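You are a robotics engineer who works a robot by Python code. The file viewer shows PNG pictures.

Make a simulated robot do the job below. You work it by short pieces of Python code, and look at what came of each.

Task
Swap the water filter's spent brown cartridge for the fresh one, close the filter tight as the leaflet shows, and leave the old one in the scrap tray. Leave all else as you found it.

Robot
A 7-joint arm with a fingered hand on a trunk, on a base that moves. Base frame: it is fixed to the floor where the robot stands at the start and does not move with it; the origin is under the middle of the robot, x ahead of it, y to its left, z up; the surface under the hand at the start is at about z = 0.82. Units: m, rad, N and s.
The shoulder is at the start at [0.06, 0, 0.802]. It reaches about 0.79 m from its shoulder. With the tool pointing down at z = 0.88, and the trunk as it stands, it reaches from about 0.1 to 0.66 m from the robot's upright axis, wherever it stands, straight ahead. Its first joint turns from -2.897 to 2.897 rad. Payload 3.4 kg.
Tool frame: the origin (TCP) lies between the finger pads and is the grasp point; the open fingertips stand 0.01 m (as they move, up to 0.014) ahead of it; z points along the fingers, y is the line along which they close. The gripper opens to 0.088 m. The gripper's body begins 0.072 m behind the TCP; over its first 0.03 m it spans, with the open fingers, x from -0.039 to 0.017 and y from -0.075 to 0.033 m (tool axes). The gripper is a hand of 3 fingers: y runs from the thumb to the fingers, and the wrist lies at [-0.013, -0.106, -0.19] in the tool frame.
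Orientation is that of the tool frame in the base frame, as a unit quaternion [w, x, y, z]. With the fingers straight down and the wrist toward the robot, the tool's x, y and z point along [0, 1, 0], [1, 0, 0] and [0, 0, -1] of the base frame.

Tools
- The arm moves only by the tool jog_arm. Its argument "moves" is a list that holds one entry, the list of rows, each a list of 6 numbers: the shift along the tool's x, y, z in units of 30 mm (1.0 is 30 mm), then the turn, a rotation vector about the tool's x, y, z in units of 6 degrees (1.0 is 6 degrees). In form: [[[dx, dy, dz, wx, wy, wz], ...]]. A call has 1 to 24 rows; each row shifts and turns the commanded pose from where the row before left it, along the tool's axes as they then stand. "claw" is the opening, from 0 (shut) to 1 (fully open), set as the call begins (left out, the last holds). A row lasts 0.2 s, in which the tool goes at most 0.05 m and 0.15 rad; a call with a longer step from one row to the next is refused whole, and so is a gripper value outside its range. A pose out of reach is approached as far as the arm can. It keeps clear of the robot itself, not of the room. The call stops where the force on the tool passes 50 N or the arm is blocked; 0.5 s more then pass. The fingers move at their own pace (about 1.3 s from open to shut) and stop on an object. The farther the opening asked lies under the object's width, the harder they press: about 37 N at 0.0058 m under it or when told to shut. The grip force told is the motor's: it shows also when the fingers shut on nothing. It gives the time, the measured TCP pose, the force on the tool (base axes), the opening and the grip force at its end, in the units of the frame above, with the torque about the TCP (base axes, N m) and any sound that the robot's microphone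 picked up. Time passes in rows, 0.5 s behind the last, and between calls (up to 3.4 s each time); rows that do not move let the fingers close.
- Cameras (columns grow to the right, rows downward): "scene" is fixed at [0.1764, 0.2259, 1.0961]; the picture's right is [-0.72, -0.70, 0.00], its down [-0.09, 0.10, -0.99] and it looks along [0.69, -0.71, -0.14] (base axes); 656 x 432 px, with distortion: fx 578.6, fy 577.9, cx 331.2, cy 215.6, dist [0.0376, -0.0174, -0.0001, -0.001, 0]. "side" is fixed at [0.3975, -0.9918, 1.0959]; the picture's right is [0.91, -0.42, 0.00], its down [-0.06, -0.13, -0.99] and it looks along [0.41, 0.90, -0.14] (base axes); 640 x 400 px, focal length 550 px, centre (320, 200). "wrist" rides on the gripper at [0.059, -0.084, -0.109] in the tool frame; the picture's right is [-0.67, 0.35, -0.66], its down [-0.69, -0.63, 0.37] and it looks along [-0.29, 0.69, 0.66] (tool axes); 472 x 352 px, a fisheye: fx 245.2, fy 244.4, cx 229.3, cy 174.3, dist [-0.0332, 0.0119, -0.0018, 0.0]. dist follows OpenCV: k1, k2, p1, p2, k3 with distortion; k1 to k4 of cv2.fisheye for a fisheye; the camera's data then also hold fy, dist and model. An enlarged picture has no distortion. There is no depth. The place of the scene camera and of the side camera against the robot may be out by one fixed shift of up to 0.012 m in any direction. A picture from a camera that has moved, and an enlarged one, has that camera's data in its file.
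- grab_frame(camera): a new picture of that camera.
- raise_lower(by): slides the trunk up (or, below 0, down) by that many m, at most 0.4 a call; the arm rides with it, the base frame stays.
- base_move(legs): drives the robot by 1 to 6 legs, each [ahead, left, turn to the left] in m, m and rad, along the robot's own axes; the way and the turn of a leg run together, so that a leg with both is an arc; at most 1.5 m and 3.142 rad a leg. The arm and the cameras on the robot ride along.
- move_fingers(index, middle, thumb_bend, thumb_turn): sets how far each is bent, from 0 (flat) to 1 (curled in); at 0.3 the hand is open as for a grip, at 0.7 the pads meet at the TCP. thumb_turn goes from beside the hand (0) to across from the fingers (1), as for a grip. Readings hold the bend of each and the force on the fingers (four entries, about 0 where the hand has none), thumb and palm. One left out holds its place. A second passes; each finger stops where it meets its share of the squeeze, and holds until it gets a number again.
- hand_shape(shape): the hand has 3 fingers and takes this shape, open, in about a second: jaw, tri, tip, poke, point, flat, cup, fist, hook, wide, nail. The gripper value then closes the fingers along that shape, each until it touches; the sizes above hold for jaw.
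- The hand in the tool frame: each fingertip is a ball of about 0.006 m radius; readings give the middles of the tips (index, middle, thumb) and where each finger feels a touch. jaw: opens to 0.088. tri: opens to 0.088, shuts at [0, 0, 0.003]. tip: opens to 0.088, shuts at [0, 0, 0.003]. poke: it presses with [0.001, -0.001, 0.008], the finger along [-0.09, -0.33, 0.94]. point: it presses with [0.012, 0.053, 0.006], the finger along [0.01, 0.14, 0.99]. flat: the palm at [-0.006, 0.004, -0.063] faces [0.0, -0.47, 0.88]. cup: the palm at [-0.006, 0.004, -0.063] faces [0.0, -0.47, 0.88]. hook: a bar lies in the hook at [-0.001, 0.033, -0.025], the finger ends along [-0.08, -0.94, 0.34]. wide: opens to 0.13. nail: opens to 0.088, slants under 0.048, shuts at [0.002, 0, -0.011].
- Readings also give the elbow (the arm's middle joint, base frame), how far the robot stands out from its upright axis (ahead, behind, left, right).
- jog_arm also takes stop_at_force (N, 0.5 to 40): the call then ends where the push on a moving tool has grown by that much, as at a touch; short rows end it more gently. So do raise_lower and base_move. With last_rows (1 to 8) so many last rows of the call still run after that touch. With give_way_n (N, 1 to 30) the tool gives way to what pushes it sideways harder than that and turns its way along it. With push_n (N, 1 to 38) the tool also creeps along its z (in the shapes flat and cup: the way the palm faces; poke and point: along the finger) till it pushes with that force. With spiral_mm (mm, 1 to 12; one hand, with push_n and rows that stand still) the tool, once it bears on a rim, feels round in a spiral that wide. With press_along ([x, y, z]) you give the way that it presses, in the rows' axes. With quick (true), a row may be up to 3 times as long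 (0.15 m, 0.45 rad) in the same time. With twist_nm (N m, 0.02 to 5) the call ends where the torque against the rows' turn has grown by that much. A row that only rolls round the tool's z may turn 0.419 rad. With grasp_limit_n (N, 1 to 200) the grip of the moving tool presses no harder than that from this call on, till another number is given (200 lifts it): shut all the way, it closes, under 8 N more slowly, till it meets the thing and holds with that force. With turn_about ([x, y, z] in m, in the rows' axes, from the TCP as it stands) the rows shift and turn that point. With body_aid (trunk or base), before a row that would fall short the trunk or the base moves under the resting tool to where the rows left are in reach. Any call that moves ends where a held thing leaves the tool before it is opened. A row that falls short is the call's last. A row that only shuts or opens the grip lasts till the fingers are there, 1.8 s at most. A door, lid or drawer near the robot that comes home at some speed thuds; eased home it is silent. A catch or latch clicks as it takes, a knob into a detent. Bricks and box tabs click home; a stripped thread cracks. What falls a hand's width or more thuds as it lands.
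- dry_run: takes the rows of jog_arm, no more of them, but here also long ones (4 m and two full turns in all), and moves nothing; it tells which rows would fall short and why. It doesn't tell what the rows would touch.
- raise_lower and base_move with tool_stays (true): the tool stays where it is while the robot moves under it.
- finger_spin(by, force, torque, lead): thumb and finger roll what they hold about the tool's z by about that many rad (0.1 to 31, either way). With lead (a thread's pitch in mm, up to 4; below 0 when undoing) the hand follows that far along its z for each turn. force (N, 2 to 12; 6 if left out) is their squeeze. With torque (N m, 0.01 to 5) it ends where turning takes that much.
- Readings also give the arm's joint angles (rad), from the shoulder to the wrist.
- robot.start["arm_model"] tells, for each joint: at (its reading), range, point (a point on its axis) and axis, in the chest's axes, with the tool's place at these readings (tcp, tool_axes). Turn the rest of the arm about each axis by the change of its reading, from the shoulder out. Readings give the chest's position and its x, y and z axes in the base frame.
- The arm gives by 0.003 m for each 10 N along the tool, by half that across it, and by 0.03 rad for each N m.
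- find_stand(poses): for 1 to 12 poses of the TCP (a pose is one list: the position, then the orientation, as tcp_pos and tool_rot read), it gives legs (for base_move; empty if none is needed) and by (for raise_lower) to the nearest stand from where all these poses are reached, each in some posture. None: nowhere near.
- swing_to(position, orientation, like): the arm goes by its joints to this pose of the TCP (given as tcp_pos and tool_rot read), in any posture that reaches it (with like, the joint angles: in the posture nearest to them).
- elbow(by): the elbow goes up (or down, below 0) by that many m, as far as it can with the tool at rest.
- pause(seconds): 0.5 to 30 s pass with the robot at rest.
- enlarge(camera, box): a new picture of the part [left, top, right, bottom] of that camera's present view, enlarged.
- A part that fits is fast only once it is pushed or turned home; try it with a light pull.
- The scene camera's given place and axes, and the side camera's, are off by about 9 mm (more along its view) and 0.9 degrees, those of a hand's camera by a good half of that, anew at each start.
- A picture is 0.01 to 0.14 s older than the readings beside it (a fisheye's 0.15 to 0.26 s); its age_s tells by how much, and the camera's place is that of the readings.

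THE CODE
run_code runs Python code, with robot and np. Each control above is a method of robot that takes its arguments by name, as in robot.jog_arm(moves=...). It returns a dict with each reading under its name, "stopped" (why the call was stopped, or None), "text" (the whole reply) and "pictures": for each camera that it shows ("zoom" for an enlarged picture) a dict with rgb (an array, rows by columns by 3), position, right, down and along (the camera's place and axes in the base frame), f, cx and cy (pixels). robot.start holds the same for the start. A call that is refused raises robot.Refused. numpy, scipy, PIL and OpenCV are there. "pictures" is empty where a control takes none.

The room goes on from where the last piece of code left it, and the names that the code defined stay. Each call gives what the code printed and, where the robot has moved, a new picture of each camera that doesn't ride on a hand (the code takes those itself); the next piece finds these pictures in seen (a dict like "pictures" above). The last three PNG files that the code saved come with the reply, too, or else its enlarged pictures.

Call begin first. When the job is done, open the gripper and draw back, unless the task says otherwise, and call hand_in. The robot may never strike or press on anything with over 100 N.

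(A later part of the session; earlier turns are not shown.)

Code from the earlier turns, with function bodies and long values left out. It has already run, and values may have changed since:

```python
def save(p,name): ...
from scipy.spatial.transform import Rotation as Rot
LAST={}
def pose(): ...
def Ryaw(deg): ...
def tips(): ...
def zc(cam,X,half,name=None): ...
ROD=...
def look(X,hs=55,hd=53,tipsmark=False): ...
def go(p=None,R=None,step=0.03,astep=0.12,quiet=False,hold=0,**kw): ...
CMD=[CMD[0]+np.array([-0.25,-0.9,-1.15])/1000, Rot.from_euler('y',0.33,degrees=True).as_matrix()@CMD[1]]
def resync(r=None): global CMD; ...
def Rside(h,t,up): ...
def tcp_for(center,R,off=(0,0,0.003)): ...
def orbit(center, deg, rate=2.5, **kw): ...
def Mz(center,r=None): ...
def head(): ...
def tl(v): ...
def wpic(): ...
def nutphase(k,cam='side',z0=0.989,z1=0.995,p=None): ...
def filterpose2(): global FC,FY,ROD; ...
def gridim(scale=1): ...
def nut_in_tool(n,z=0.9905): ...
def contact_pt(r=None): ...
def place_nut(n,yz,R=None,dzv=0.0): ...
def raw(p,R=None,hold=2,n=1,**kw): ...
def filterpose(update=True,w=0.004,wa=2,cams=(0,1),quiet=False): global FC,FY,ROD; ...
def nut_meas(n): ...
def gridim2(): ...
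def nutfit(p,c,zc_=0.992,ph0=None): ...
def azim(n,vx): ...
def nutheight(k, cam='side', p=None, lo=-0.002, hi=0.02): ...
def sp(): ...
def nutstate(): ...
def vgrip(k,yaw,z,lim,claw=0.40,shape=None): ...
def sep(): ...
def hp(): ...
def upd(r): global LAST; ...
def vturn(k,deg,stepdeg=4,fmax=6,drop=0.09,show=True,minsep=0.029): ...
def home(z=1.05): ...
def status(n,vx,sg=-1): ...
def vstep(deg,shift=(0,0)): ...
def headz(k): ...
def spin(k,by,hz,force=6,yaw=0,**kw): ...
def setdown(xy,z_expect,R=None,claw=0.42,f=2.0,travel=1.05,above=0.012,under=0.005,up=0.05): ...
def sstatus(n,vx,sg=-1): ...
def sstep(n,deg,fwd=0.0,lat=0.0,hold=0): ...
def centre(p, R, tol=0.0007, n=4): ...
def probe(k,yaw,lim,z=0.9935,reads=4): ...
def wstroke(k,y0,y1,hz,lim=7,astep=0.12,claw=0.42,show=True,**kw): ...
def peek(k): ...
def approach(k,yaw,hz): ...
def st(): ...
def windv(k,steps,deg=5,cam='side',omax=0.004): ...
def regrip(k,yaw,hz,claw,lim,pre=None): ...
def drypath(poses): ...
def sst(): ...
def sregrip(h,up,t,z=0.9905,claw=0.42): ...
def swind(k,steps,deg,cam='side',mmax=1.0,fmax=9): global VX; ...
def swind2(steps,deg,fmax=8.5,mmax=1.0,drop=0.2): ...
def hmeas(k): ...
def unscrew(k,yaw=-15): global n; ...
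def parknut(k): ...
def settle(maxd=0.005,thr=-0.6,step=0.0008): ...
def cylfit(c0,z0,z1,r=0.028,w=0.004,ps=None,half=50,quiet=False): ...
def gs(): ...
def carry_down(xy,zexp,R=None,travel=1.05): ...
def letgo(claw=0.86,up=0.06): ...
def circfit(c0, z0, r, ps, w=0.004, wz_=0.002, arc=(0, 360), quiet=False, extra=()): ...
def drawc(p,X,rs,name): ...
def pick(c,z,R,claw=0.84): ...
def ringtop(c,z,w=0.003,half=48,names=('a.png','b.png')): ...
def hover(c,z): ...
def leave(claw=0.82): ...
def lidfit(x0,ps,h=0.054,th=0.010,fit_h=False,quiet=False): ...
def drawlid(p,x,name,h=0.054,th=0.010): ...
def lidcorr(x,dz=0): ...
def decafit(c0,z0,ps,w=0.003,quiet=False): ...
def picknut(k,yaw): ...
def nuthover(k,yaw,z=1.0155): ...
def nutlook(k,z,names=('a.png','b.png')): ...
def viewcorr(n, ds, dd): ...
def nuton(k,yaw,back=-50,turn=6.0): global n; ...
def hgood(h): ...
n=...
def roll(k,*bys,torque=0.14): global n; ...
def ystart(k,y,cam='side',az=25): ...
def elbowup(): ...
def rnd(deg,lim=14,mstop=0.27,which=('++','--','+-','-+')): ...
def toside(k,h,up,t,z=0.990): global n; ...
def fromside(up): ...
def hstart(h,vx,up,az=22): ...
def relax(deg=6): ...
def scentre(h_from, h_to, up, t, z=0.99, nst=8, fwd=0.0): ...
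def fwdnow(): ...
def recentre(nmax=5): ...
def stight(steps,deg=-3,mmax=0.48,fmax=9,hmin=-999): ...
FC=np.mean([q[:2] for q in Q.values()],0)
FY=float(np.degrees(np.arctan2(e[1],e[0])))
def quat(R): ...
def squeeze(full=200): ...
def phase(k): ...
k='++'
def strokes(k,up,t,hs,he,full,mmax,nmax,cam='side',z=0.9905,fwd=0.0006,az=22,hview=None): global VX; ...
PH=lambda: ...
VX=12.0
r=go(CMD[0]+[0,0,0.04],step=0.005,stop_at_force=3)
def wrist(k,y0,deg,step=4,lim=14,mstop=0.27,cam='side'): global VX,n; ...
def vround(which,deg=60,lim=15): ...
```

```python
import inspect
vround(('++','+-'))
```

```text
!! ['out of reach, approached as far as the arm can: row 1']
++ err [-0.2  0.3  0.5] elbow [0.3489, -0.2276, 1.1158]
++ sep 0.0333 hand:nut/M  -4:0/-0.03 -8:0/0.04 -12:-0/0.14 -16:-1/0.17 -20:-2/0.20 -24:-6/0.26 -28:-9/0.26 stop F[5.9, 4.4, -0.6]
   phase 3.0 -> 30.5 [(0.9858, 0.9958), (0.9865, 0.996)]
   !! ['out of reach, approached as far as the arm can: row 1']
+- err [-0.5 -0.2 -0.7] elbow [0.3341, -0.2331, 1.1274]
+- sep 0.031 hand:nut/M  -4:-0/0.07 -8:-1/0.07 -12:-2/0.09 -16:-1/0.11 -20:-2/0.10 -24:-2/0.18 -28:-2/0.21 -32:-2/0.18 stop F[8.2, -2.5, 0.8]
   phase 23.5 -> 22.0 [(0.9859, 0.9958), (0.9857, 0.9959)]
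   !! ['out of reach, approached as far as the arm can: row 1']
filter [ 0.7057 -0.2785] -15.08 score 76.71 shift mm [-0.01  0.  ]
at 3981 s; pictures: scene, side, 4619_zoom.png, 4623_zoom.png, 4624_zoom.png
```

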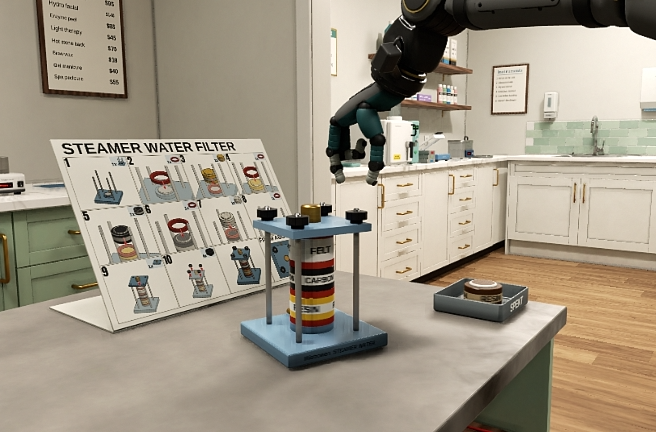

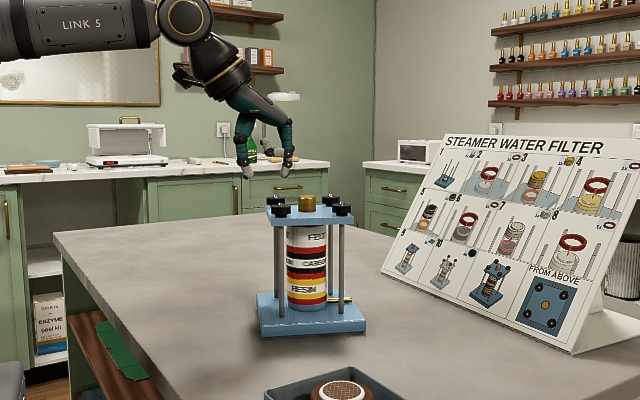

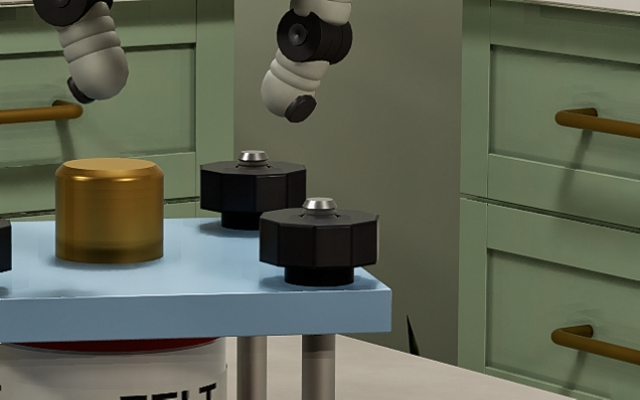

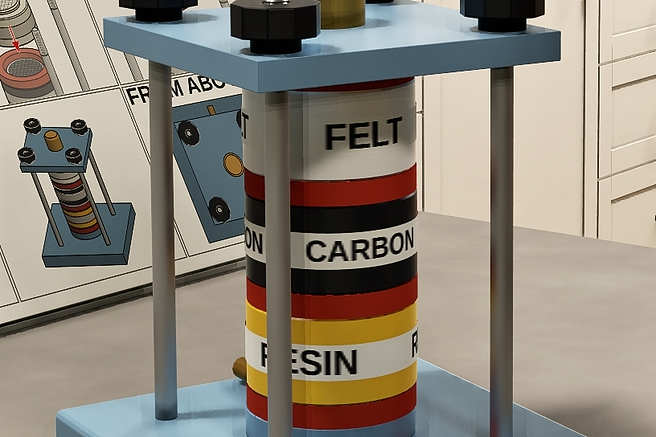

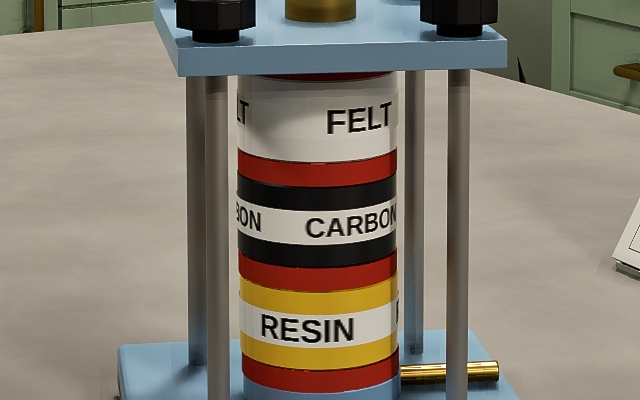

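```python
r=robot.pause(seconds=0.5); print(r['text'])
p=robot.enlarge(camera='side',box=[440,235,600,335])['pictures']['zoom']
from PIL import Image
Image.fromarray(np.asarray(p['rgb'])).save('leaf_a.png')
p=robot.enlarge(camera='scene',box=[100,225,300,335])['pictures']['zoom']
Image.fromarray(np.asarray(p['rgb'])).save('leaf_b.png')
```

```text
time_s: 3981.2
tcp_pos: [0.6406, -0.2912, 1.0407]
tool_rot: [0.002, 0.707, 0.707, -0.001]
ft_force: [0.7, 0.4, 0.1]
mean force: [-0.16, 0.32, 0.15]
moment: [-0.04, 0.01, 0.0]
finger_gap: 0.0375
finger_force: 0.0
shape: tip
bend: [0.53, 0.94, 0.51, 1.0]
finger forces: [0.0, 0.1, 0.0, 0.1, 0.1, 0.0]
fingertips: [[-0.0001, 0.0241, 0.0035], [-0.0066, -0.0046, -0.0401], [-0.0008, -0.025, 0.0023]]
joint angles: [-0.485, 0.003, -0.634, 1.459, 0.105, 1.04, -0.176]
elbow: [0.2331, -0.2577, 1.162]
trunk travel left (down, up): [-0.375, 0.215]
robot x, y, heading: [0.1436, -0.2521, -0.005]
stands out: [0.546, 0.279, 0.263, 0.262]
chest position: [0.1381, -0.2521, 0.9008]
chest axes: [[1.0, -0.0041, 0.0004], [0.0041, 1.0, -0.0005], [-0.0004, 0.0005, 1.0]]
stops so far: 1, the hardest at 50 N
at 3981 s; pictures: scene, side, leaf_a.png, leaf_b.png
```

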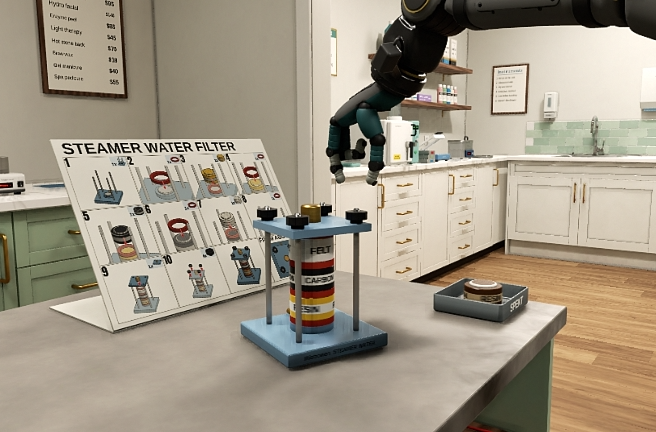

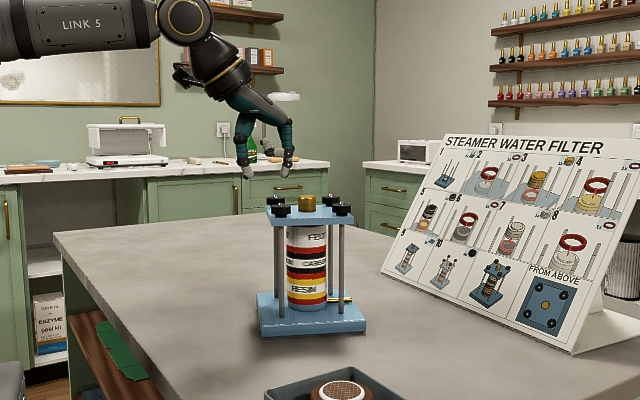

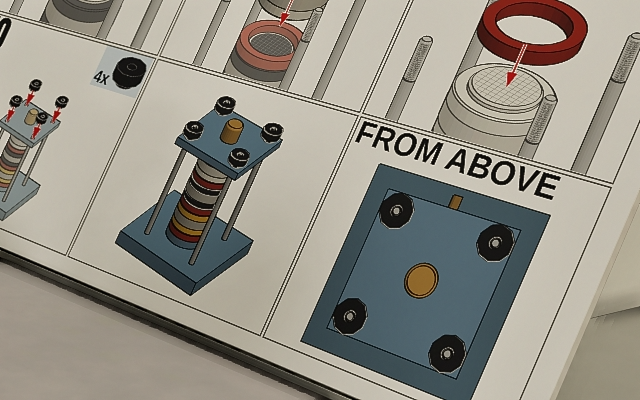

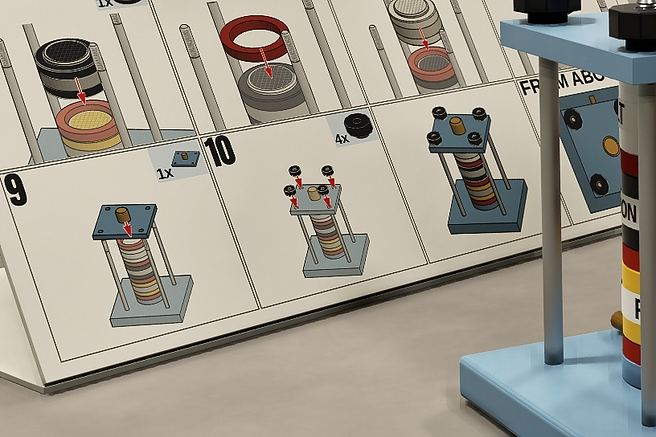

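```python
r=robot.raise_lower(by=0.07,tool_stays=True); upd(r); resync(); print(r['tcp_pos'],r['joint angles'],r['elbow'],r['chest position'],r['stopped'])
print(robot.start['arm_model'] if False else [j['range'] for j in robot.start['arm_model']['joints']] if 'joints' in robot.start['arm_model'] else robot.start['arm_model'].keys())
```

```text
[0.6413, -0.2911, 1.0393] [-0.525, -0.033, -0.658, 1.714, 0.086, 0.813, -0.182] [0.2251, -0.2642, 1.2307] [0.138, -0.2521, 0.9702] None
dict_keys(['at', 'range', 'point', 'axis', 'slides', 'tcp', 'tool_axes'])
at 3983 s; pictures: scene, side
```

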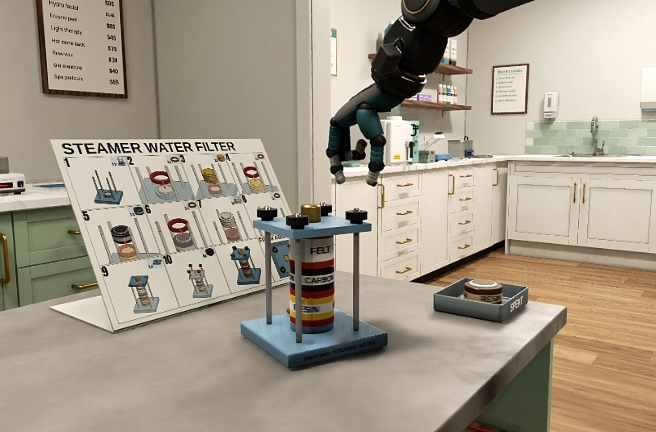

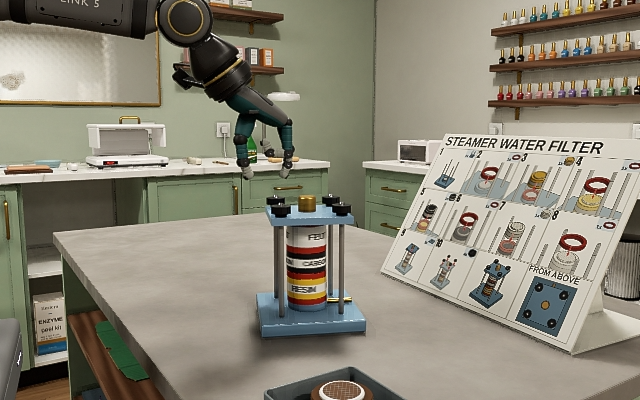

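```python
print(robot.start['arm_model']['range'])
for k,y in (('++',-5),('+-',0),('++',20),('+-',20)):
    n=ROD[k]
    print(k,y,drypath([(np.array([*n,1.03]),Ryaw(y)),(np.array([*n,0.9935]),Ryaw(y))]+[(np.array([*n,0.9935]),Ryaw(y-d)) for d in (15,30,45,60)]))
```

```text
[[-2.86234, 2.86234], [-1.46608, 2.05949], [-2.56563, 2.56563], [0.03491, 2.56563], [-2.86234, 2.86234], [-2.00713, 2.00713], [-3.00197, 3.00197]]
++ -5 every row is in reach
fingertips at the last pose, as now bent (base frame): [[0.766, -0.27, 0.991], [0.748, -0.248, 1.034], [0.745, -0.226, 0.992]]
+- 0 every row is in reach
fingertips at the last pose, as now bent (base frame): [[0.746, -0.35, 0.99], [0.726, -0.33, 1.034], [0.721, -0.308, 0.992]]
++ 20 every row is in reach
fingertips at the last pose, as now bent (base frame): [[0.774, -0.264, 0.991], [0.748, -0.251, 1.034], [0.737, -0.232, 0.992]]
+- 20 every row is in reach
fingertips at the last pose, as now bent (base frame): [[0.752, -0.345, 0.99], [0.726, -0.332, 1.034], [0.715, -0.313, 0.992]]
at 3983 s; pictures: scene, side
```

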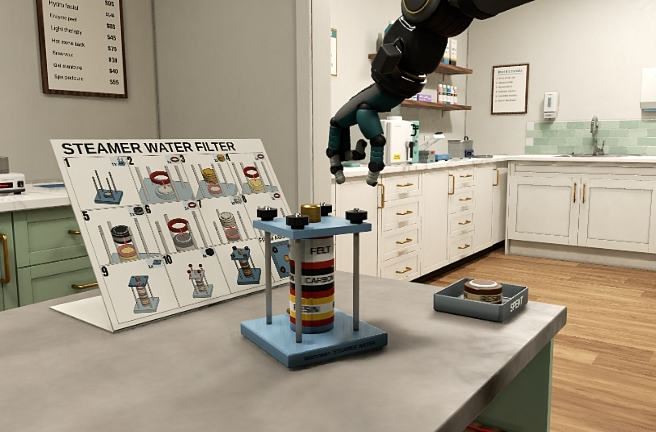

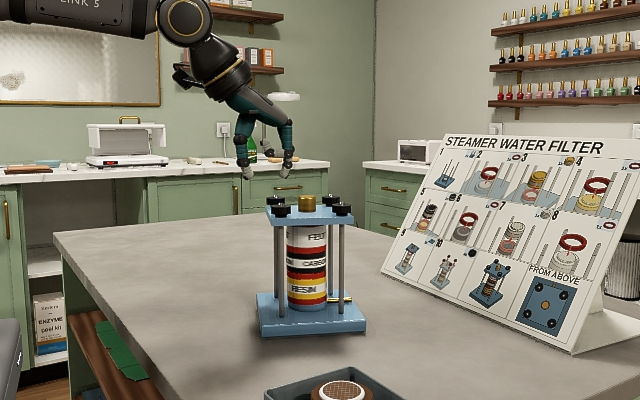

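```python
def wrist2(k,y0,deg,step=4,lim=15,mstop=0.29,cam='side',hz=0.991):
    global n,VX
    n=ROD[k]
    if not approach(k,y0,hz): return None
    ph=float(nutphase(k,cam)[0]); VX=ph
    r=go(claw=0.0,hold=4,grasp_limit_n=7,quiet=True); s0=sep()
    if s0>0.0325 and min(r['finger forces'][0],r['finger forces'][4])>3.5: r=go(claw=0.0,hold=2,grasp_limit_n=lim,quiet=True)
    else: print('pads sit deep',s0,r['finger forces']); return None
    print('   grip',sep(),r['finger forces'],r['mean force'])
    sg=np.sign(deg); out=[]; tot=0; hi=0; still=0
    for i in range(int(abs(deg)/step)):
        F=np.array(LAST['ft_force'][:2]); dp=np.zeros(3)
        if np.linalg.norm(F)>2: dp[:2]=0.00012*F
        r=raw(CMD[0]+dp,Rot.from_euler('z',sg*step,degrees=True).as_matrix()@CMD[1],hold=0); m=-sg*Mz(n)
        p2=float(nutphase(k,cam)[0]); d=(p2-ph+18-sg*3)%36-18+sg*3; ph=p2; tot+=d
        out.append('%d:%.0f/%.2f(F%.0f,s%.1f)'%(sg*step*(i+1),tot,m,np.linalg.norm(r['ft_force'][:2]),sep()*1000)); hi=hi+1 if m>mstop else 0
        still=still+1 if (abs(d)<1 and m>0.17) else 0
        if r['stopped'] or hi>=2 or still>=4 or np.linalg.norm(r['ft_force'][:2])>7 or np.linalg.norm(pose()[0][:2]-n)>0.004 or sep()<0.0305: out.append('stop F%s'%r['ft_force']); break
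    VX=ph
    print(k,'hand:nut/M ',' '.join(out)); return tot
def vround2(which,deg=60,lim=15,hz=0.991):
    for k in which:
        y={'++':-10,'+-':-5,'-+':20,'--':15}[k]; cam='scene' if k=='-+' else 'side'
        elbowup(); p0=nutphase(k,cam)[0]; y0=ystart(k,y,cam,az=24)
        wrist2(k,y0,-deg,lim=lim,cam=cam,hz=hz); go(claw=0.42,hold=1,quiet=True); resync(); go([*CMD[0][:2],1.012],quiet=True,step=0.01)
        go([CMD[0][0]-0.03,CMD[0][1],1.03],quiet=True,step=0.015); print('   phase',p0,'->',nutphase(k,cam)[0],nutheight(k))
    elbowup(); filterpose(w=0.002,wa=1)
vround2(('+-','++'))
```

```text
!! ['out of reach, approached as far as the arm can: row 1']
+- err [ 0.4  0.3 -0.1] elbow [0.3425, -0.2487, 1.1896]
   grip 0.0337 [14.5, 0.1, 0.0, 0.0, 12.9, 0.0] [2.12, 0.21, 0.18]
+- hand:nut/M  -4:0/0.05(F2,s33.6) -8:0/0.11(F3,s33.6) -12:-0/0.15(F3,s33.8) -16:-0/0.12(F4,s33.0) -20:-1/0.13(F4,s33.0) stop F[2.6, 2.9, 0.8]
   phase 22.0 -> 20.5 [(0.9859, 0.9958), (0.9857, 0.9959)]
   !! ['out of reach, approached as far as the arm can: row 1']
++ err [0.7 1.4 0.6] elbow [0.3406, -0.1845, 1.1802]
   grip 0.0348 [11.3, 0.0, 0.1, 0.1, 9.5, 0.1] [0.63, 1.11, -0.09]
++ hand:nut/M  -4:0/0.01(F3,s34.1) -8:0/0.05(F3,s33.7) -12:-0/0.07(F3,s33.7) -16:-0/0.12(F1,s33.7) -20:-0/0.17(F4,s33.7) -24:-0/0.04(F7,s27.7) stop F[4.8, 4.5, -0.1]
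   phase 30.0 -> 30.0 [(0.9858, 0.9958), (0.9865, 0.996)]
   !! ['out of reach, approached as far as the arm can: row 1']
filter [ 0.7057 -0.2786] -15.08 score 76.45 shift mm [-0.01 -0.01]
at 4031 s; pictures: scene, side, 4710_zoom.png, 4714_zoom.png, 4715_zoom.png
```

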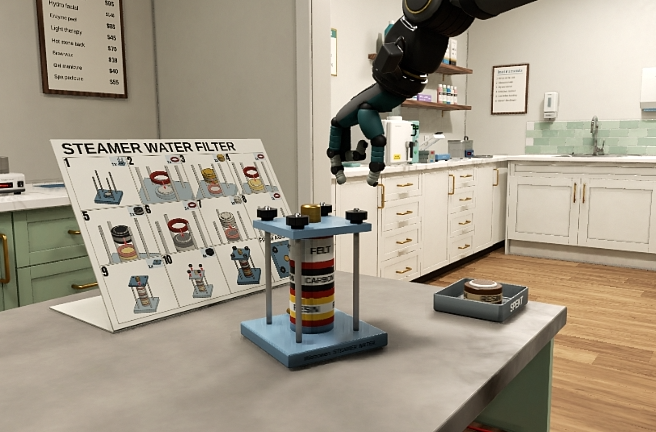

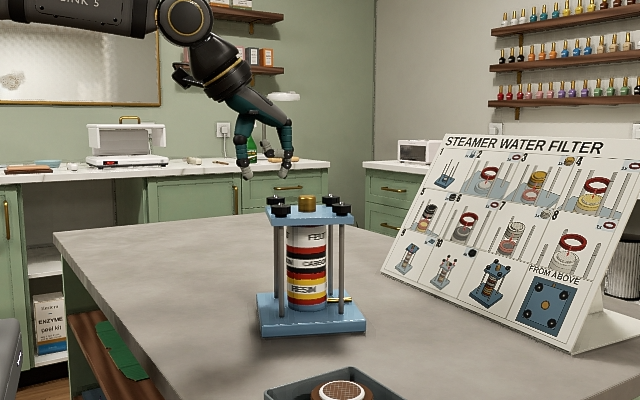

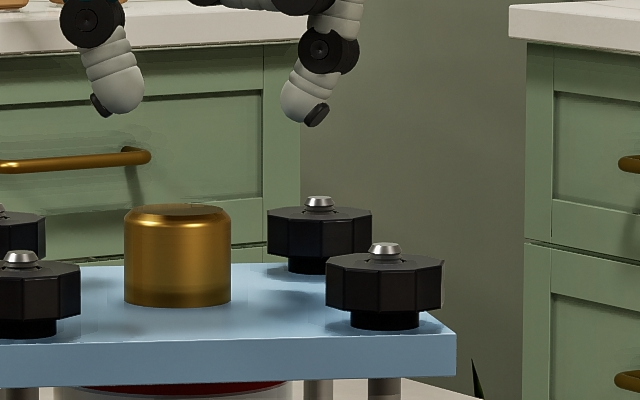

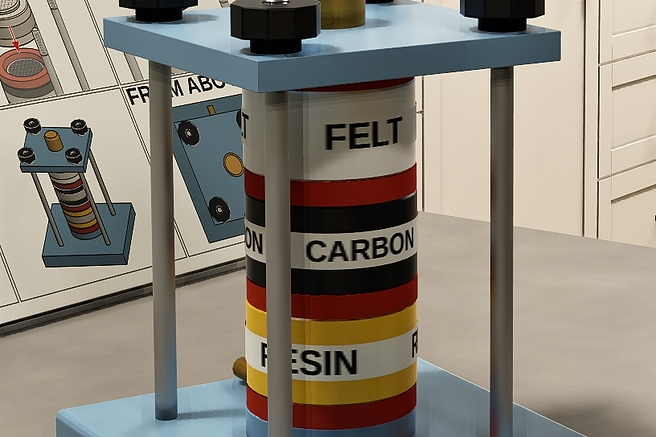

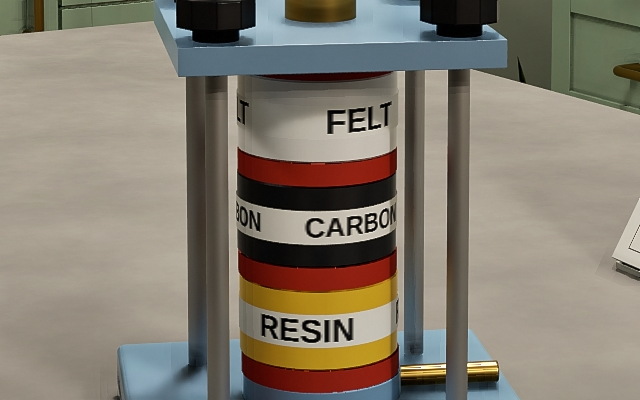

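```python
r=robot.raise_lower(by=-0.07,tool_stays=True); upd(r); resync(); print(r['tcp_pos'],r['chest position'])
upd(robot.elbow(by=0.15)); resync()
k='+-'; n=ROD[k]; VX=float(nutphase(k,'side')[0]); print(VX, hstart(84,VX,True))
toside(k,72,True,13)
scentre(head(),hstart(84,VX,True),True,13,z=0.9905,nst=6,fwd=0.0006)
print(head(),fwdnow(),LAST['joint angles'])
save([zc('side',[*n,0.995],70),zc('scene',[*n,0.995],70)]) if False else None
zc('side',[*n,0.995],70); zc('scene',[*n,0.995],70)
```

```text
[0.6407, -0.292, 1.0405] [0.1386, -0.2508, 0.9024]
   !! ['out of reach, approached as far as the arm can: row 1']
20.5 96.5
at +- 71.9 [-0.017, 0.555, -0.74, 1.553, 1.855, 1.344, -0.497] [0.358, -0.2751, 1.1058]
centred; mean err mm [-1.2 -1.   0.6] sd [1.5 0.4 0.7]
96.59113566598484 0.0008571279028953678 [0.281, 0.935, -0.59, 0.878, 1.838, 1.731, -0.309]
at 4055 s; pictures: scene, side, 4719_zoom.png, 4751_zoom.png, 4752_zoom.png
```

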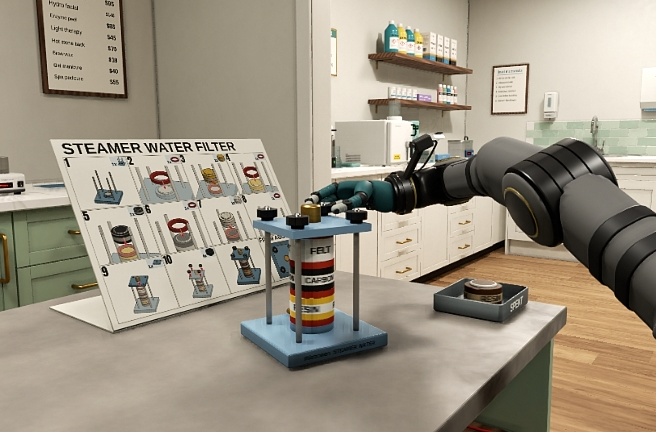

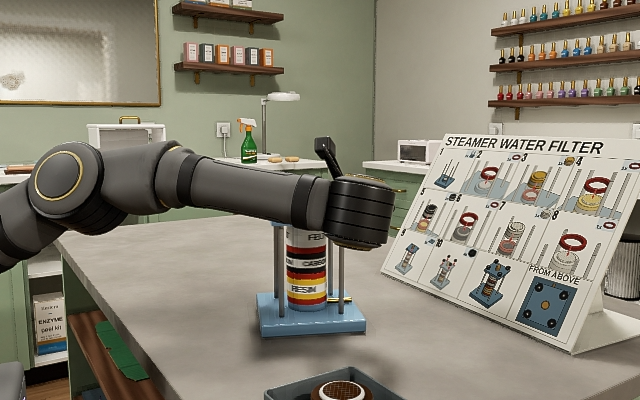

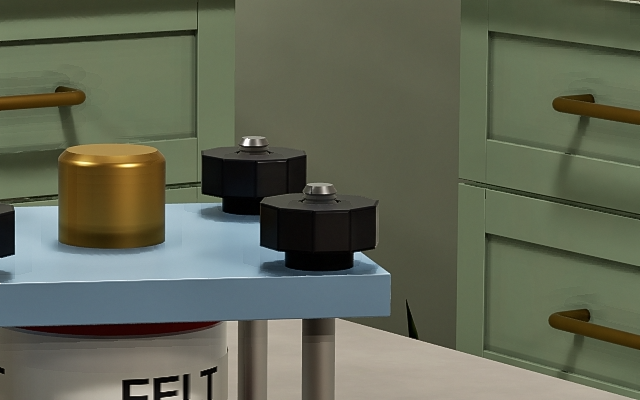

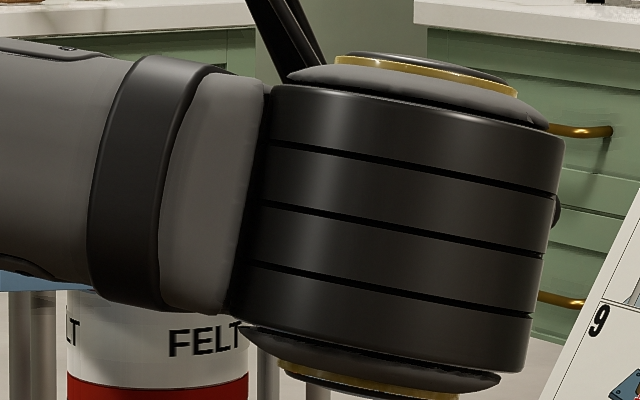

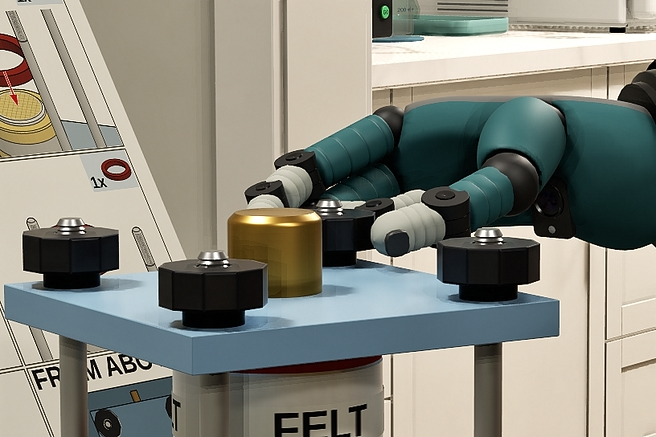

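```python
if squeeze(27):
    why=stight(16,mmax=0.42,hmin=52); sst(); print()
    relax(6)
    print(head(),LAST['ft_force'])
zc('scene',[*n,0.995],70); 
w=robot.grab_frame(camera='wrist')['pictures']['wrist']; Image.fromarray(np.asarray(w['rgb'])).save('w.png')
```

```text
96.7 F [ 0.3 -1.5  0.3] M -0.04 26.5 25.3 25.9 0.0332 az [24.9, 22.1] nom 22.2 z 0.9912 0.9909 fwd 0.4  
head:M(fwd,Fz) 94:0.14(1.0,-1) 91:0.25(-0.3,-1) 89:0.12(-0.2,1) 87:0.10(0.9,2) drop
87.3 F [ 1.6 -1.8  2.1] M -0.1 26.7 24.6 23.9 0.0326 az [22.3, 8.4] nom 12.8 z 0.9918 0.9903 fwd 1.9  
92.80234646532034 [0.1, 0.5, 0.7]
at 4066 s; pictures: scene, side, w.png
```

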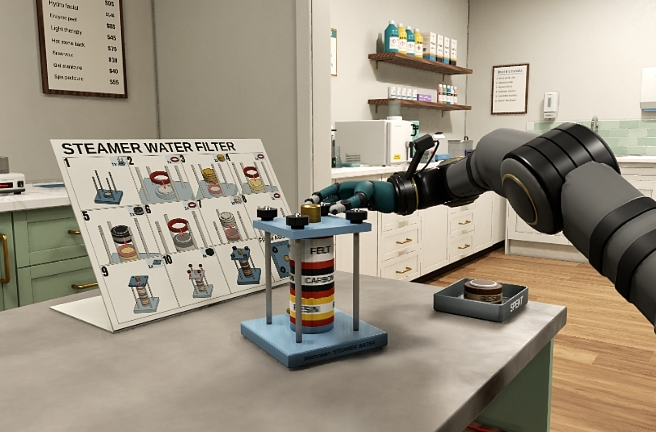

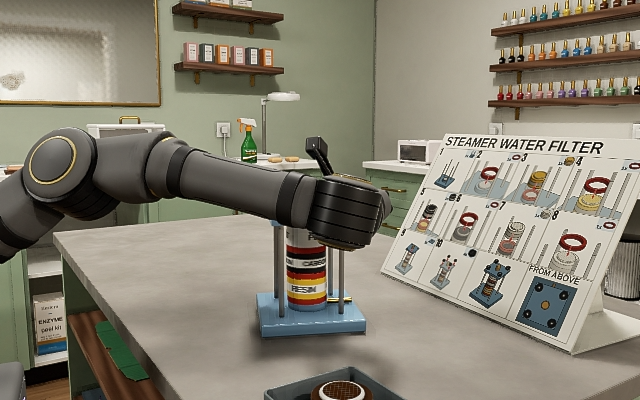

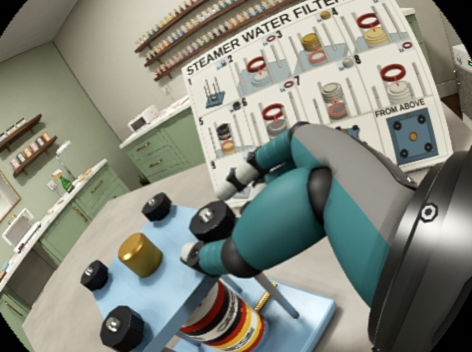

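```python
orbit(n,56-head(),rate=5); print(head(),LAST['ft_force'])
print(nutphase(k,'side'),nutphase(k,'scene'))
```

```text
56.354230588909786 [0.7, 0.2, 0.2]
(np.float64(34.0), np.float64(3.42)) (np.float64(14.5), np.float64(1.56))
at 4068 s; pictures: scene, side, 4770_zoom.png, 4771_zoom.png
```

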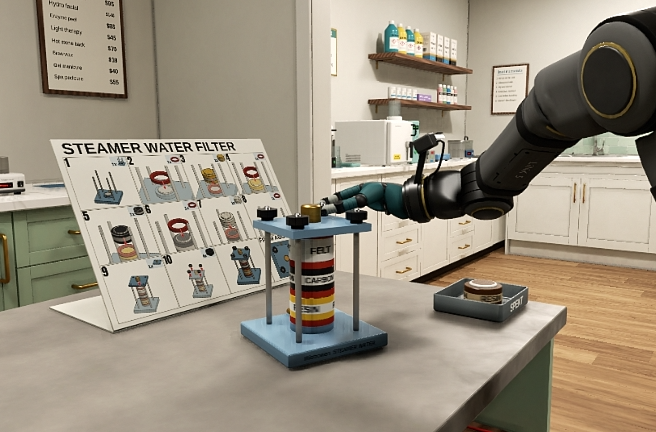

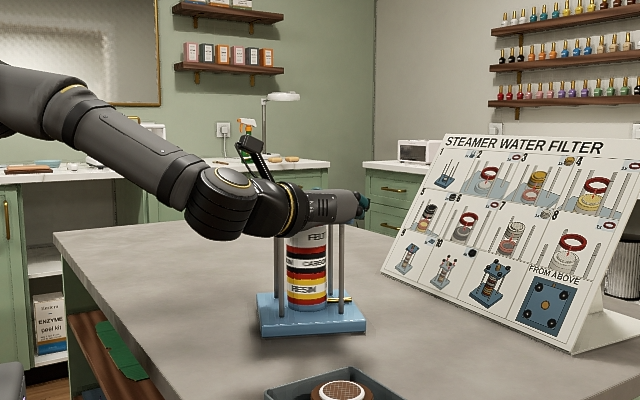

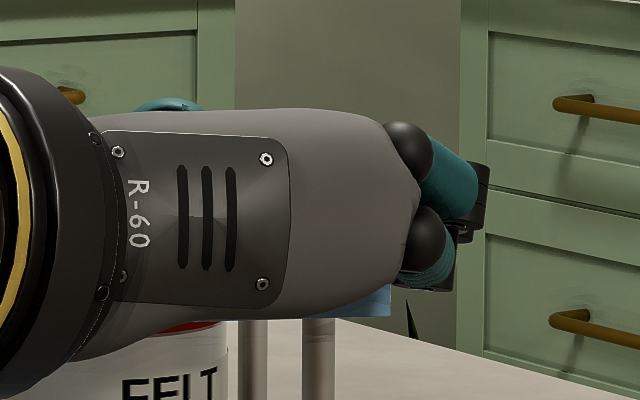

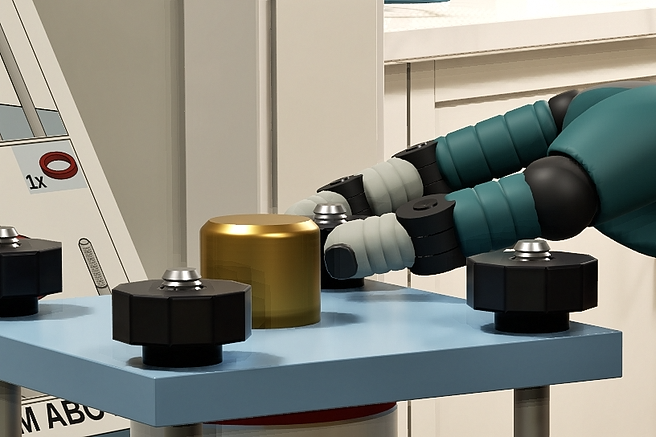

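```python
def liftlook(dz=0.05,cam='side'):
    resync(); go(CMD[0]+[0,0,dz],step=0.0125,quiet=True); ph=nutphase(k,cam); print('phase',ph,nutheight(k)); return float(ph[0])
def drop(h,up,t,z=0.9905):
    resync(); Rg=Rside(h,t,up); go(tcp_for([*n,max(CMD[0][2],1.02)],Rg),Rg,astep=0.08,quiet=True); resync()
    centre(tcp_for([*n,1.015],Rg),Rg,n=2)
    r=go(tcp_for([*n,z],Rg),Rg,step=0.005,stop_at_force=4,quiet=True)
    if r['stopped']: print('STOP',r['ft_force']); return False
    return True
VX=liftlook()
```

```text
phase (np.float64(19.5), np.float64(2.96)) [(0.9859, 0.9958), (0.9857, 0.9959)]
at 4070 s; pictures: scene, side, 4774_zoom.png, 4775_zoom.png
```

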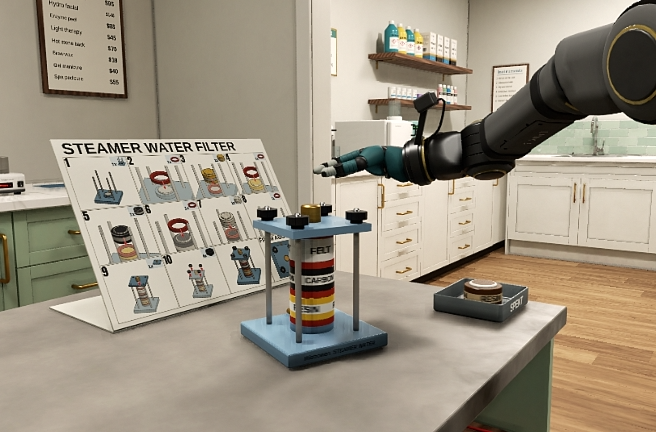

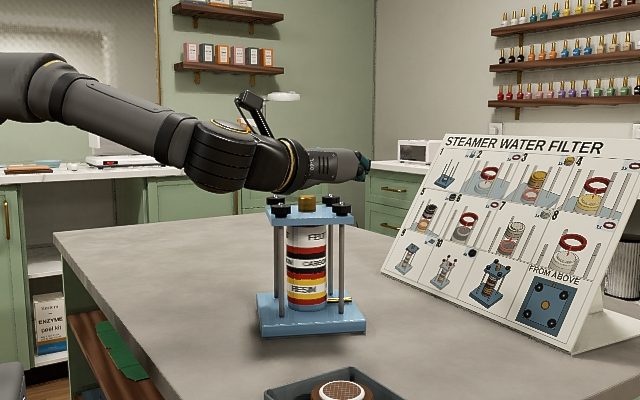

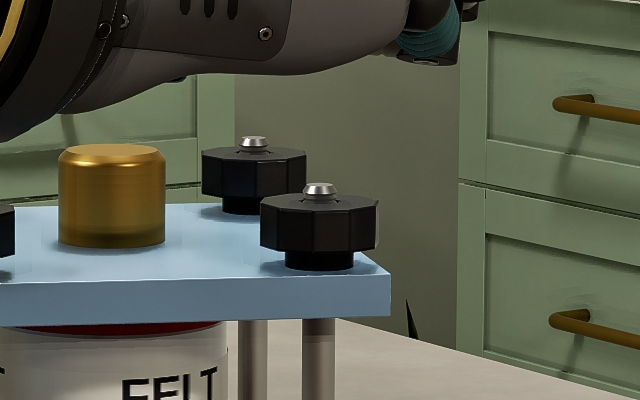

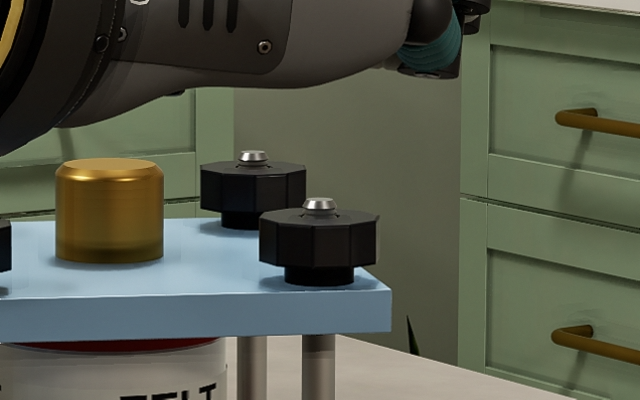

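```python
def stight2(steps,deg=-3,mmax=0.45,fmax=8,hmin=-999):
    r=LAST; out=[]; ms=[]; why='done'
    for i in range(steps):
        if r['stopped']: why='stopped'; break
        if head()+deg<hmin: why='range'; break
        F=tl(LAST['ft_force']); fw=fwdnow()
        if abs(fw)>0.004: why='off centre'; break
        pk=max(ms) if ms else 0
        r=sstep(n,deg if pk<mmax-0.12 else deg*0.6,fwd=float(np.clip(-0.3*fw,-0.0005,0.0005)) if abs(fw)>0.0008 and abs(F[2])<7 else 0,lat=0.0002*F[1] if abs(F[1])>2.5 else 0,hold=0)
        m=Mz(n); ms.append(m); T=tips(); a=azim(n,VX)
        out.append('%.0f: M%.2f fw%.1f F%s sep%.1f az%s z%.1f/%.1f ff%.0f/%.0f'%(head(),m,fw*1000,tl(r['ft_force']),sep()*1000,a,(T[0,2]-0.99)*1000,(T[2,2]-0.99)*1000,r['finger forces'][0],r['finger forces'][4]))
        if np.linalg.norm(r['ft_force'][:2])>fmax: why='force'; break
        if sep()<0.0312: why='sep'; break
        if len(ms)>=4 and max(ms)>0.3 and max(ms[-2:])<max(ms)-0.17: why='drop'; break
        if (len(ms)>1 and min(ms[-2:])>mmax) or m>mmax+0.06: why='torque'; break
    print('\n'.join(out),why); return why
h0=hstart(84,VX,True); print(h0)
if drop(70,True,13):
    scentre(head(),h0,True,13,z=0.9905,nst=6,fwd=0.0)
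    if squeeze(27):
        why=stight2(16,mmax=0.42,hmin=52); relax(6)
    orbit(n,min(0,66-head()) or -1,rate=5)
    VX=liftlook()
```

```text
95.5
centred; mean err mm [-0.2  1.2  1.1] sd [1.  0.5 0.5]
95.7 F [0.1 1.9 0.6] M -0.05 26.9 25.7 23.5 0.0331 az [28.5, 28.4] nom 22.2 z 0.9908 0.9912 fwd -0.1  
93: M0.10 fw-0.5 F[-1.   1.  -0.5] sep33.1 az[25.9, 25.3] z1.0/1.4 ff27/25
90: M0.24 fw-0.5 F[0.6 1.5 0.7] sep32.0 az[23.4, 21.2] z0.8/1.9 ff28/26
87: M0.27 fw-0.4 F[-0.4  2.7  1.1] sep32.9 az[18.8, 13.6] z1.0/-0.1 ff30/26
84: M0.28 fw1.0 F[0.3 1.2 1.5] sep33.3 az[15.0, 10.0] z-0.2/0.8 ff28/27
81: M0.29 fw0.7 F[0.3 0.3 1. ] sep33.3 az[12.0, 7.0] z-0.1/0.8 ff28/28
78: M0.27 fw0.7 F[0.3 0.6 2.3] sep33.3 az[8.6, 4.4] z-0.2/0.7 ff29/28
75: M0.32 fw0.5 F[0.2 2.5 1.7] sep34.2 az[7.6, 0.8] z0.2/0.6 ff29/28
73: M0.13 fw0.7 F[1.7 2.4 6.5] sep32.1 az[11.2, 29.9] z0.1/1.7 ff27/22
72: M0.14 fw2.0 F[1.2 2.8 6.3] sep32.1 az[10.5, 27.2] z0.1/1.5 ff27/22 drop
phase (np.float64(8.0), np.float64(3.0)) [(0.9856, 0.9956), (0.9861, 0.9959)]
at 4101 s; pictures: scene, side, 4813_zoom.png, 4814_zoom.png
```

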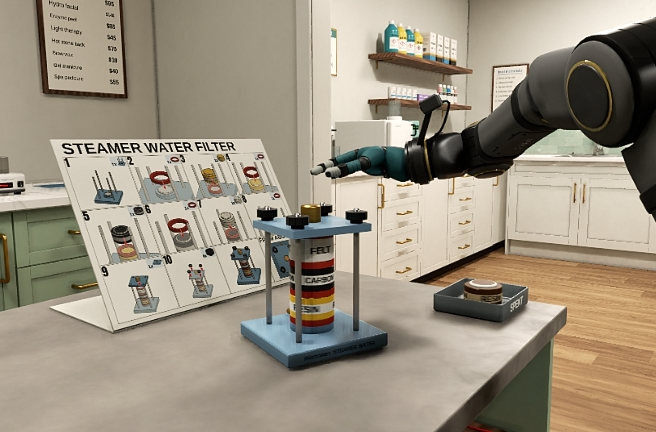

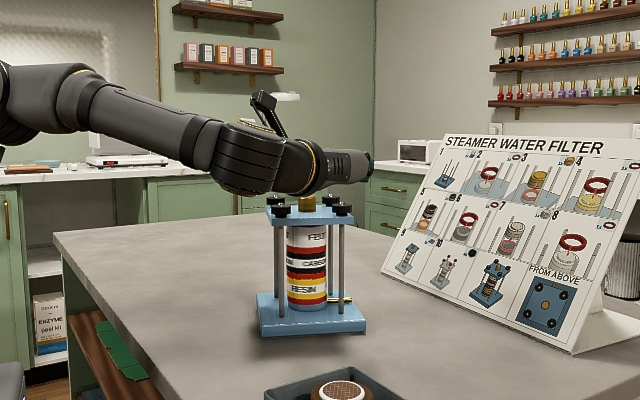

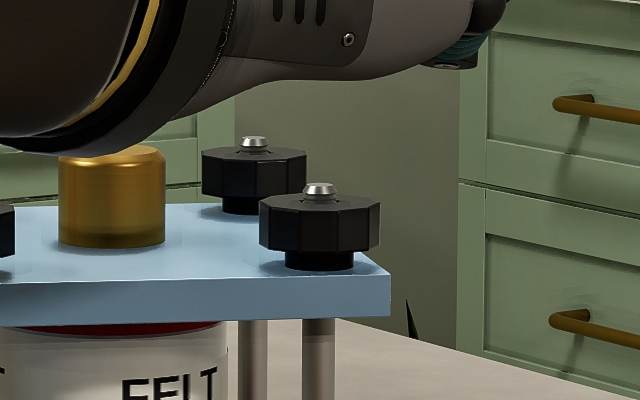

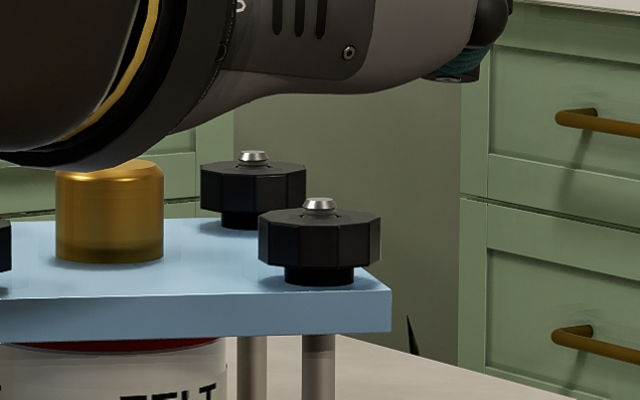

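```python
def sidestroke(up,t,hs,he,full=200,mmax=0.42,hd=None,cam='side',az=22,fwd=0.0,hlook=None,z=0.9905):
    global VX
    h0=hstart(hs-18,VX,up,az=az); v0=VX
    hd=hd if hd is not None else h0-18
    if not drop(hd,up,t,z): return
    scentre(head(),h0,up,t,z=z,nst=6,fwd=fwd)
    if squeeze(full):
        why=stight2(16,mmax=mmax,hmin=he); relax(6)
    VX=liftlook(cam=cam); print('turned',round((v0-VX+6)%36-6,1))
sidestroke(True,13,102,52,hd=66)
```

```text
centred; mean err mm [ 0.6 -0.2  0.2] sd [0.7 0.2 0.7]
84.3 F [ 1.7 -1.3  0.9] M -0.06 37.2 33.2 33.7 0.0323 az [29.8, 19.2] nom 22.3 z 0.9915 0.9928 fwd 1.5  
81: M0.11 fw1.2 F[ 1.1 -1.6  0.9] sep33.6 az[22.7, 20.3] z2.2/2.9 ff33/35
79: M0.24 fw0.2 F[ 1.8 -1.3  1. ] sep33.6 az[19.7, 17.8] z2.4/2.9 ff34/34
76: M0.31 fw0.1 F[ 2.4 -0.2  1.1] sep32.0 az[19.0, 17.8] z2.2/1.9 ff35/34
74: M0.31 fw0.8 F[ 2.6 -1.2  1.7] sep32.0 az[17.4, 16.4] z2.1/2.0 ff34/34
72: M0.35 fw0.8 F[ 1.8 -1.7  2.6] sep32.6 az[15.1, 16.7] z1.6/2.8 ff35/35
70: M0.31 fw0.6 F[ 1.9 -1.4  2.4] sep32.6 az[11.3, 16.7] z0.6/1.8 ff35/35
69: M0.35 fw-0.0 F[ 2.4 -0.8  3.4] sep31.9 az[9.3, 12.8] z0.5/2.5 ff35/35
67: M0.32 fw-0.1 F[ 1.7 -1.   1.8] sep32.8 az[7.6, 9.8] z0.7/1.3 ff35/35
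65: M0.32 fw-0.1 F[ 2.4 -2.1  2. ] sep31.9 az[6.0, 8.8] z0.6/2.0 ff35/35
63: M0.30 fw-0.1 F[ 1.4 -0.8  1.6] sep31.9 az[4.0, 6.8] z0.7/2.2 ff35/35
61: M0.36 fw-0.1 F[ 1.2 -2.1  1.8] sep31.9 az[2.2, 4.7] z0.6/2.1 ff35/36
60: M0.35 fw-0.0 F[ 2.4 -0.7  2.7] sep31.9 az[0.0, 3.2] z0.5/2.1 ff36/35
58: M0.39 fw-0.1 F[1.5 0.1 1.9] sep31.9 az[34.6, 1.2] z0.4/2.0 ff36/35
56: M0.32 fw-0.1 F[ 2.4 -1.1  2.3] sep31.9 az[33.1, 35.3] z0.6/2.1 ff36/36
54: M0.09 fw0.0 F[ 1.9 -1.1  6.4] sep30.3 az[33.1, 26.7] z0.3/2.0 ff34/31 sep
phase (np.float64(24.5), np.float64(3.09)) [(0.9858, 0.9956), (0.9856, 0.9958)]
turned 19.5
at 4133 s; pictures: scene, side, 4857_zoom.png, 4858_zoom.png
```

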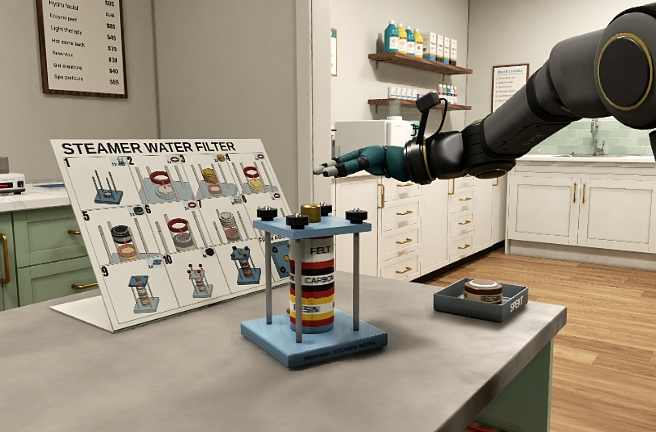

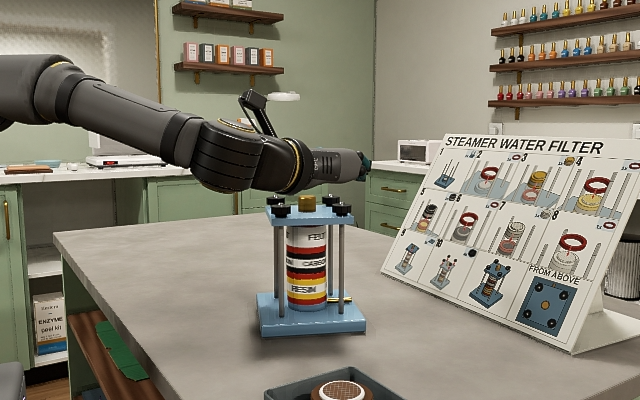

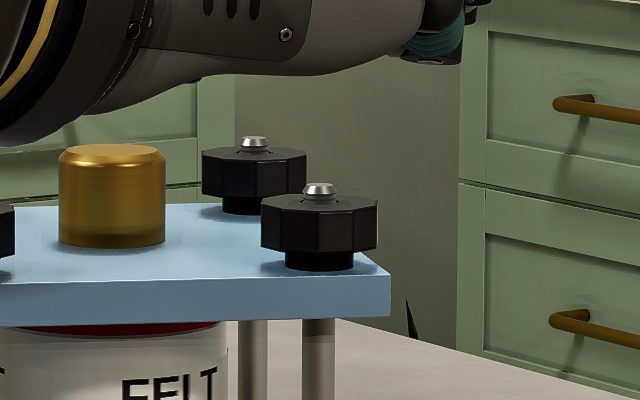

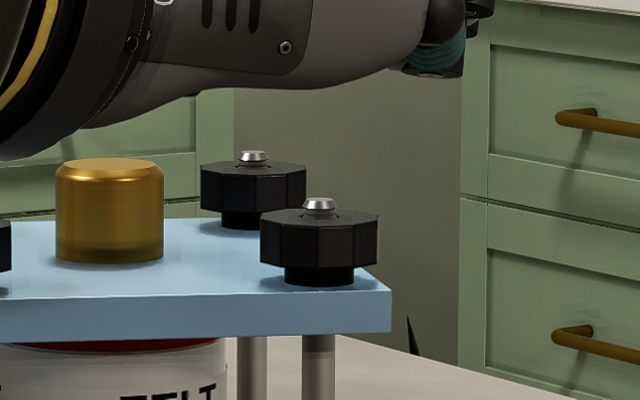

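```python
sidestroke(True,13,102,60,hd=76,mmax=0.45)
```

```text
centred; mean err mm [0.2 0.1 0.6] sd [0.8 0.8 0.5]
100.6 F [-0.7 -1.5  1.2] M 0.02 36.9 32.7 34.8 0.0326 az [19.7, 27.5] nom 22.1 z 0.9895 0.9905 fwd -1.1  
98: M0.05 fw-0.4 F[-0.3 -2.3  0.1] sep31.9 az[18.7, 22.8] z0.9/0.6 ff33/35
95: M0.18 fw-0.1 F[-0.4 -2.8 -0.1] sep31.9 az[16.0, 19.9] z1.0/0.6 ff33/36
92: M0.26 fw-0.1 F[ 1.6 -2.6  0.1] sep31.8 az[19.3, 16.3] z0.5/0.7 ff34/36
89: M0.32 fw0.1 F[-0.8 -3.7  0.4] sep32.1 az[12.9, 19.0] z-1.1/-0.1 ff34/37
87: M0.35 fw0.2 F[ 0.  -2.6  0.6] sep32.1 az[9.1, 17.5] z-1.4/-0.5 ff35/36
85: M0.36 fw-0.1 F[ 0.8 -1.4  1. ] sep32.1 az[7.3, 15.7] z-1.5/-0.4 ff35/36
83: M0.38 fw-0.1 F[ 0.7 -1.7  2.4] sep32.8 az[4.7, 11.6] z-1.6/-0.1 ff35/35
81: M0.36 fw-0.3 F[-0.3  0.1  1. ] sep32.8 az[3.8, 9.3] z-1.4/0.2 ff35/34
79: M0.37 fw-0.1 F[ 0.5 -1.2  0.7] sep32.8 az[2.0, 7.4] z-1.5/-0.1 ff35/35
77: M0.35 fw-0.1 F[-0.  -1.8  0.8] sep32.8 az[0.3, 5.6] z-1.6/-0.2 ff34/36
76: M0.40 fw-0.0 F[1.  0.4 1.1] sep33.0 az[0.4, 2.9] z-0.6/-0.0 ff36/34
74: M0.38 fw0.1 F[ 0.3 -2.7  1.2] sep31.8 az[35.8, 1.0] z-0.3/0.1 ff34/36
72: M0.33 fw0.1 F[ 1.2 -3.5  0.7] sep31.8 az[34.0, 35.4] z-0.3/0.1 ff34/36
70: M0.42 fw0.1 F[ 1.7 -0.5  1.2] sep33.1 az[31.1, 33.9] z0.1/0.1 ff36/35
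68: M0.39 fw-0.0 F[2.8 2.5 2. ] sep31.7 az[29.9, 30.5] z-0.5/0.2 ff36/34
67: M0.40 fw0.2 F[2.9 1.1 1.7] sep33.8 az[27.3, 28.4] z-0.4/-0.6 ff35/34 done
phase (np.float64(5.0), np.float64(2.92)) [(0.9856, 0.9954), (0.9858, 0.9959)]
turned 19.5
at 4167 s; pictures: scene, side, 4902_zoom.png, 4903_zoom.png
```

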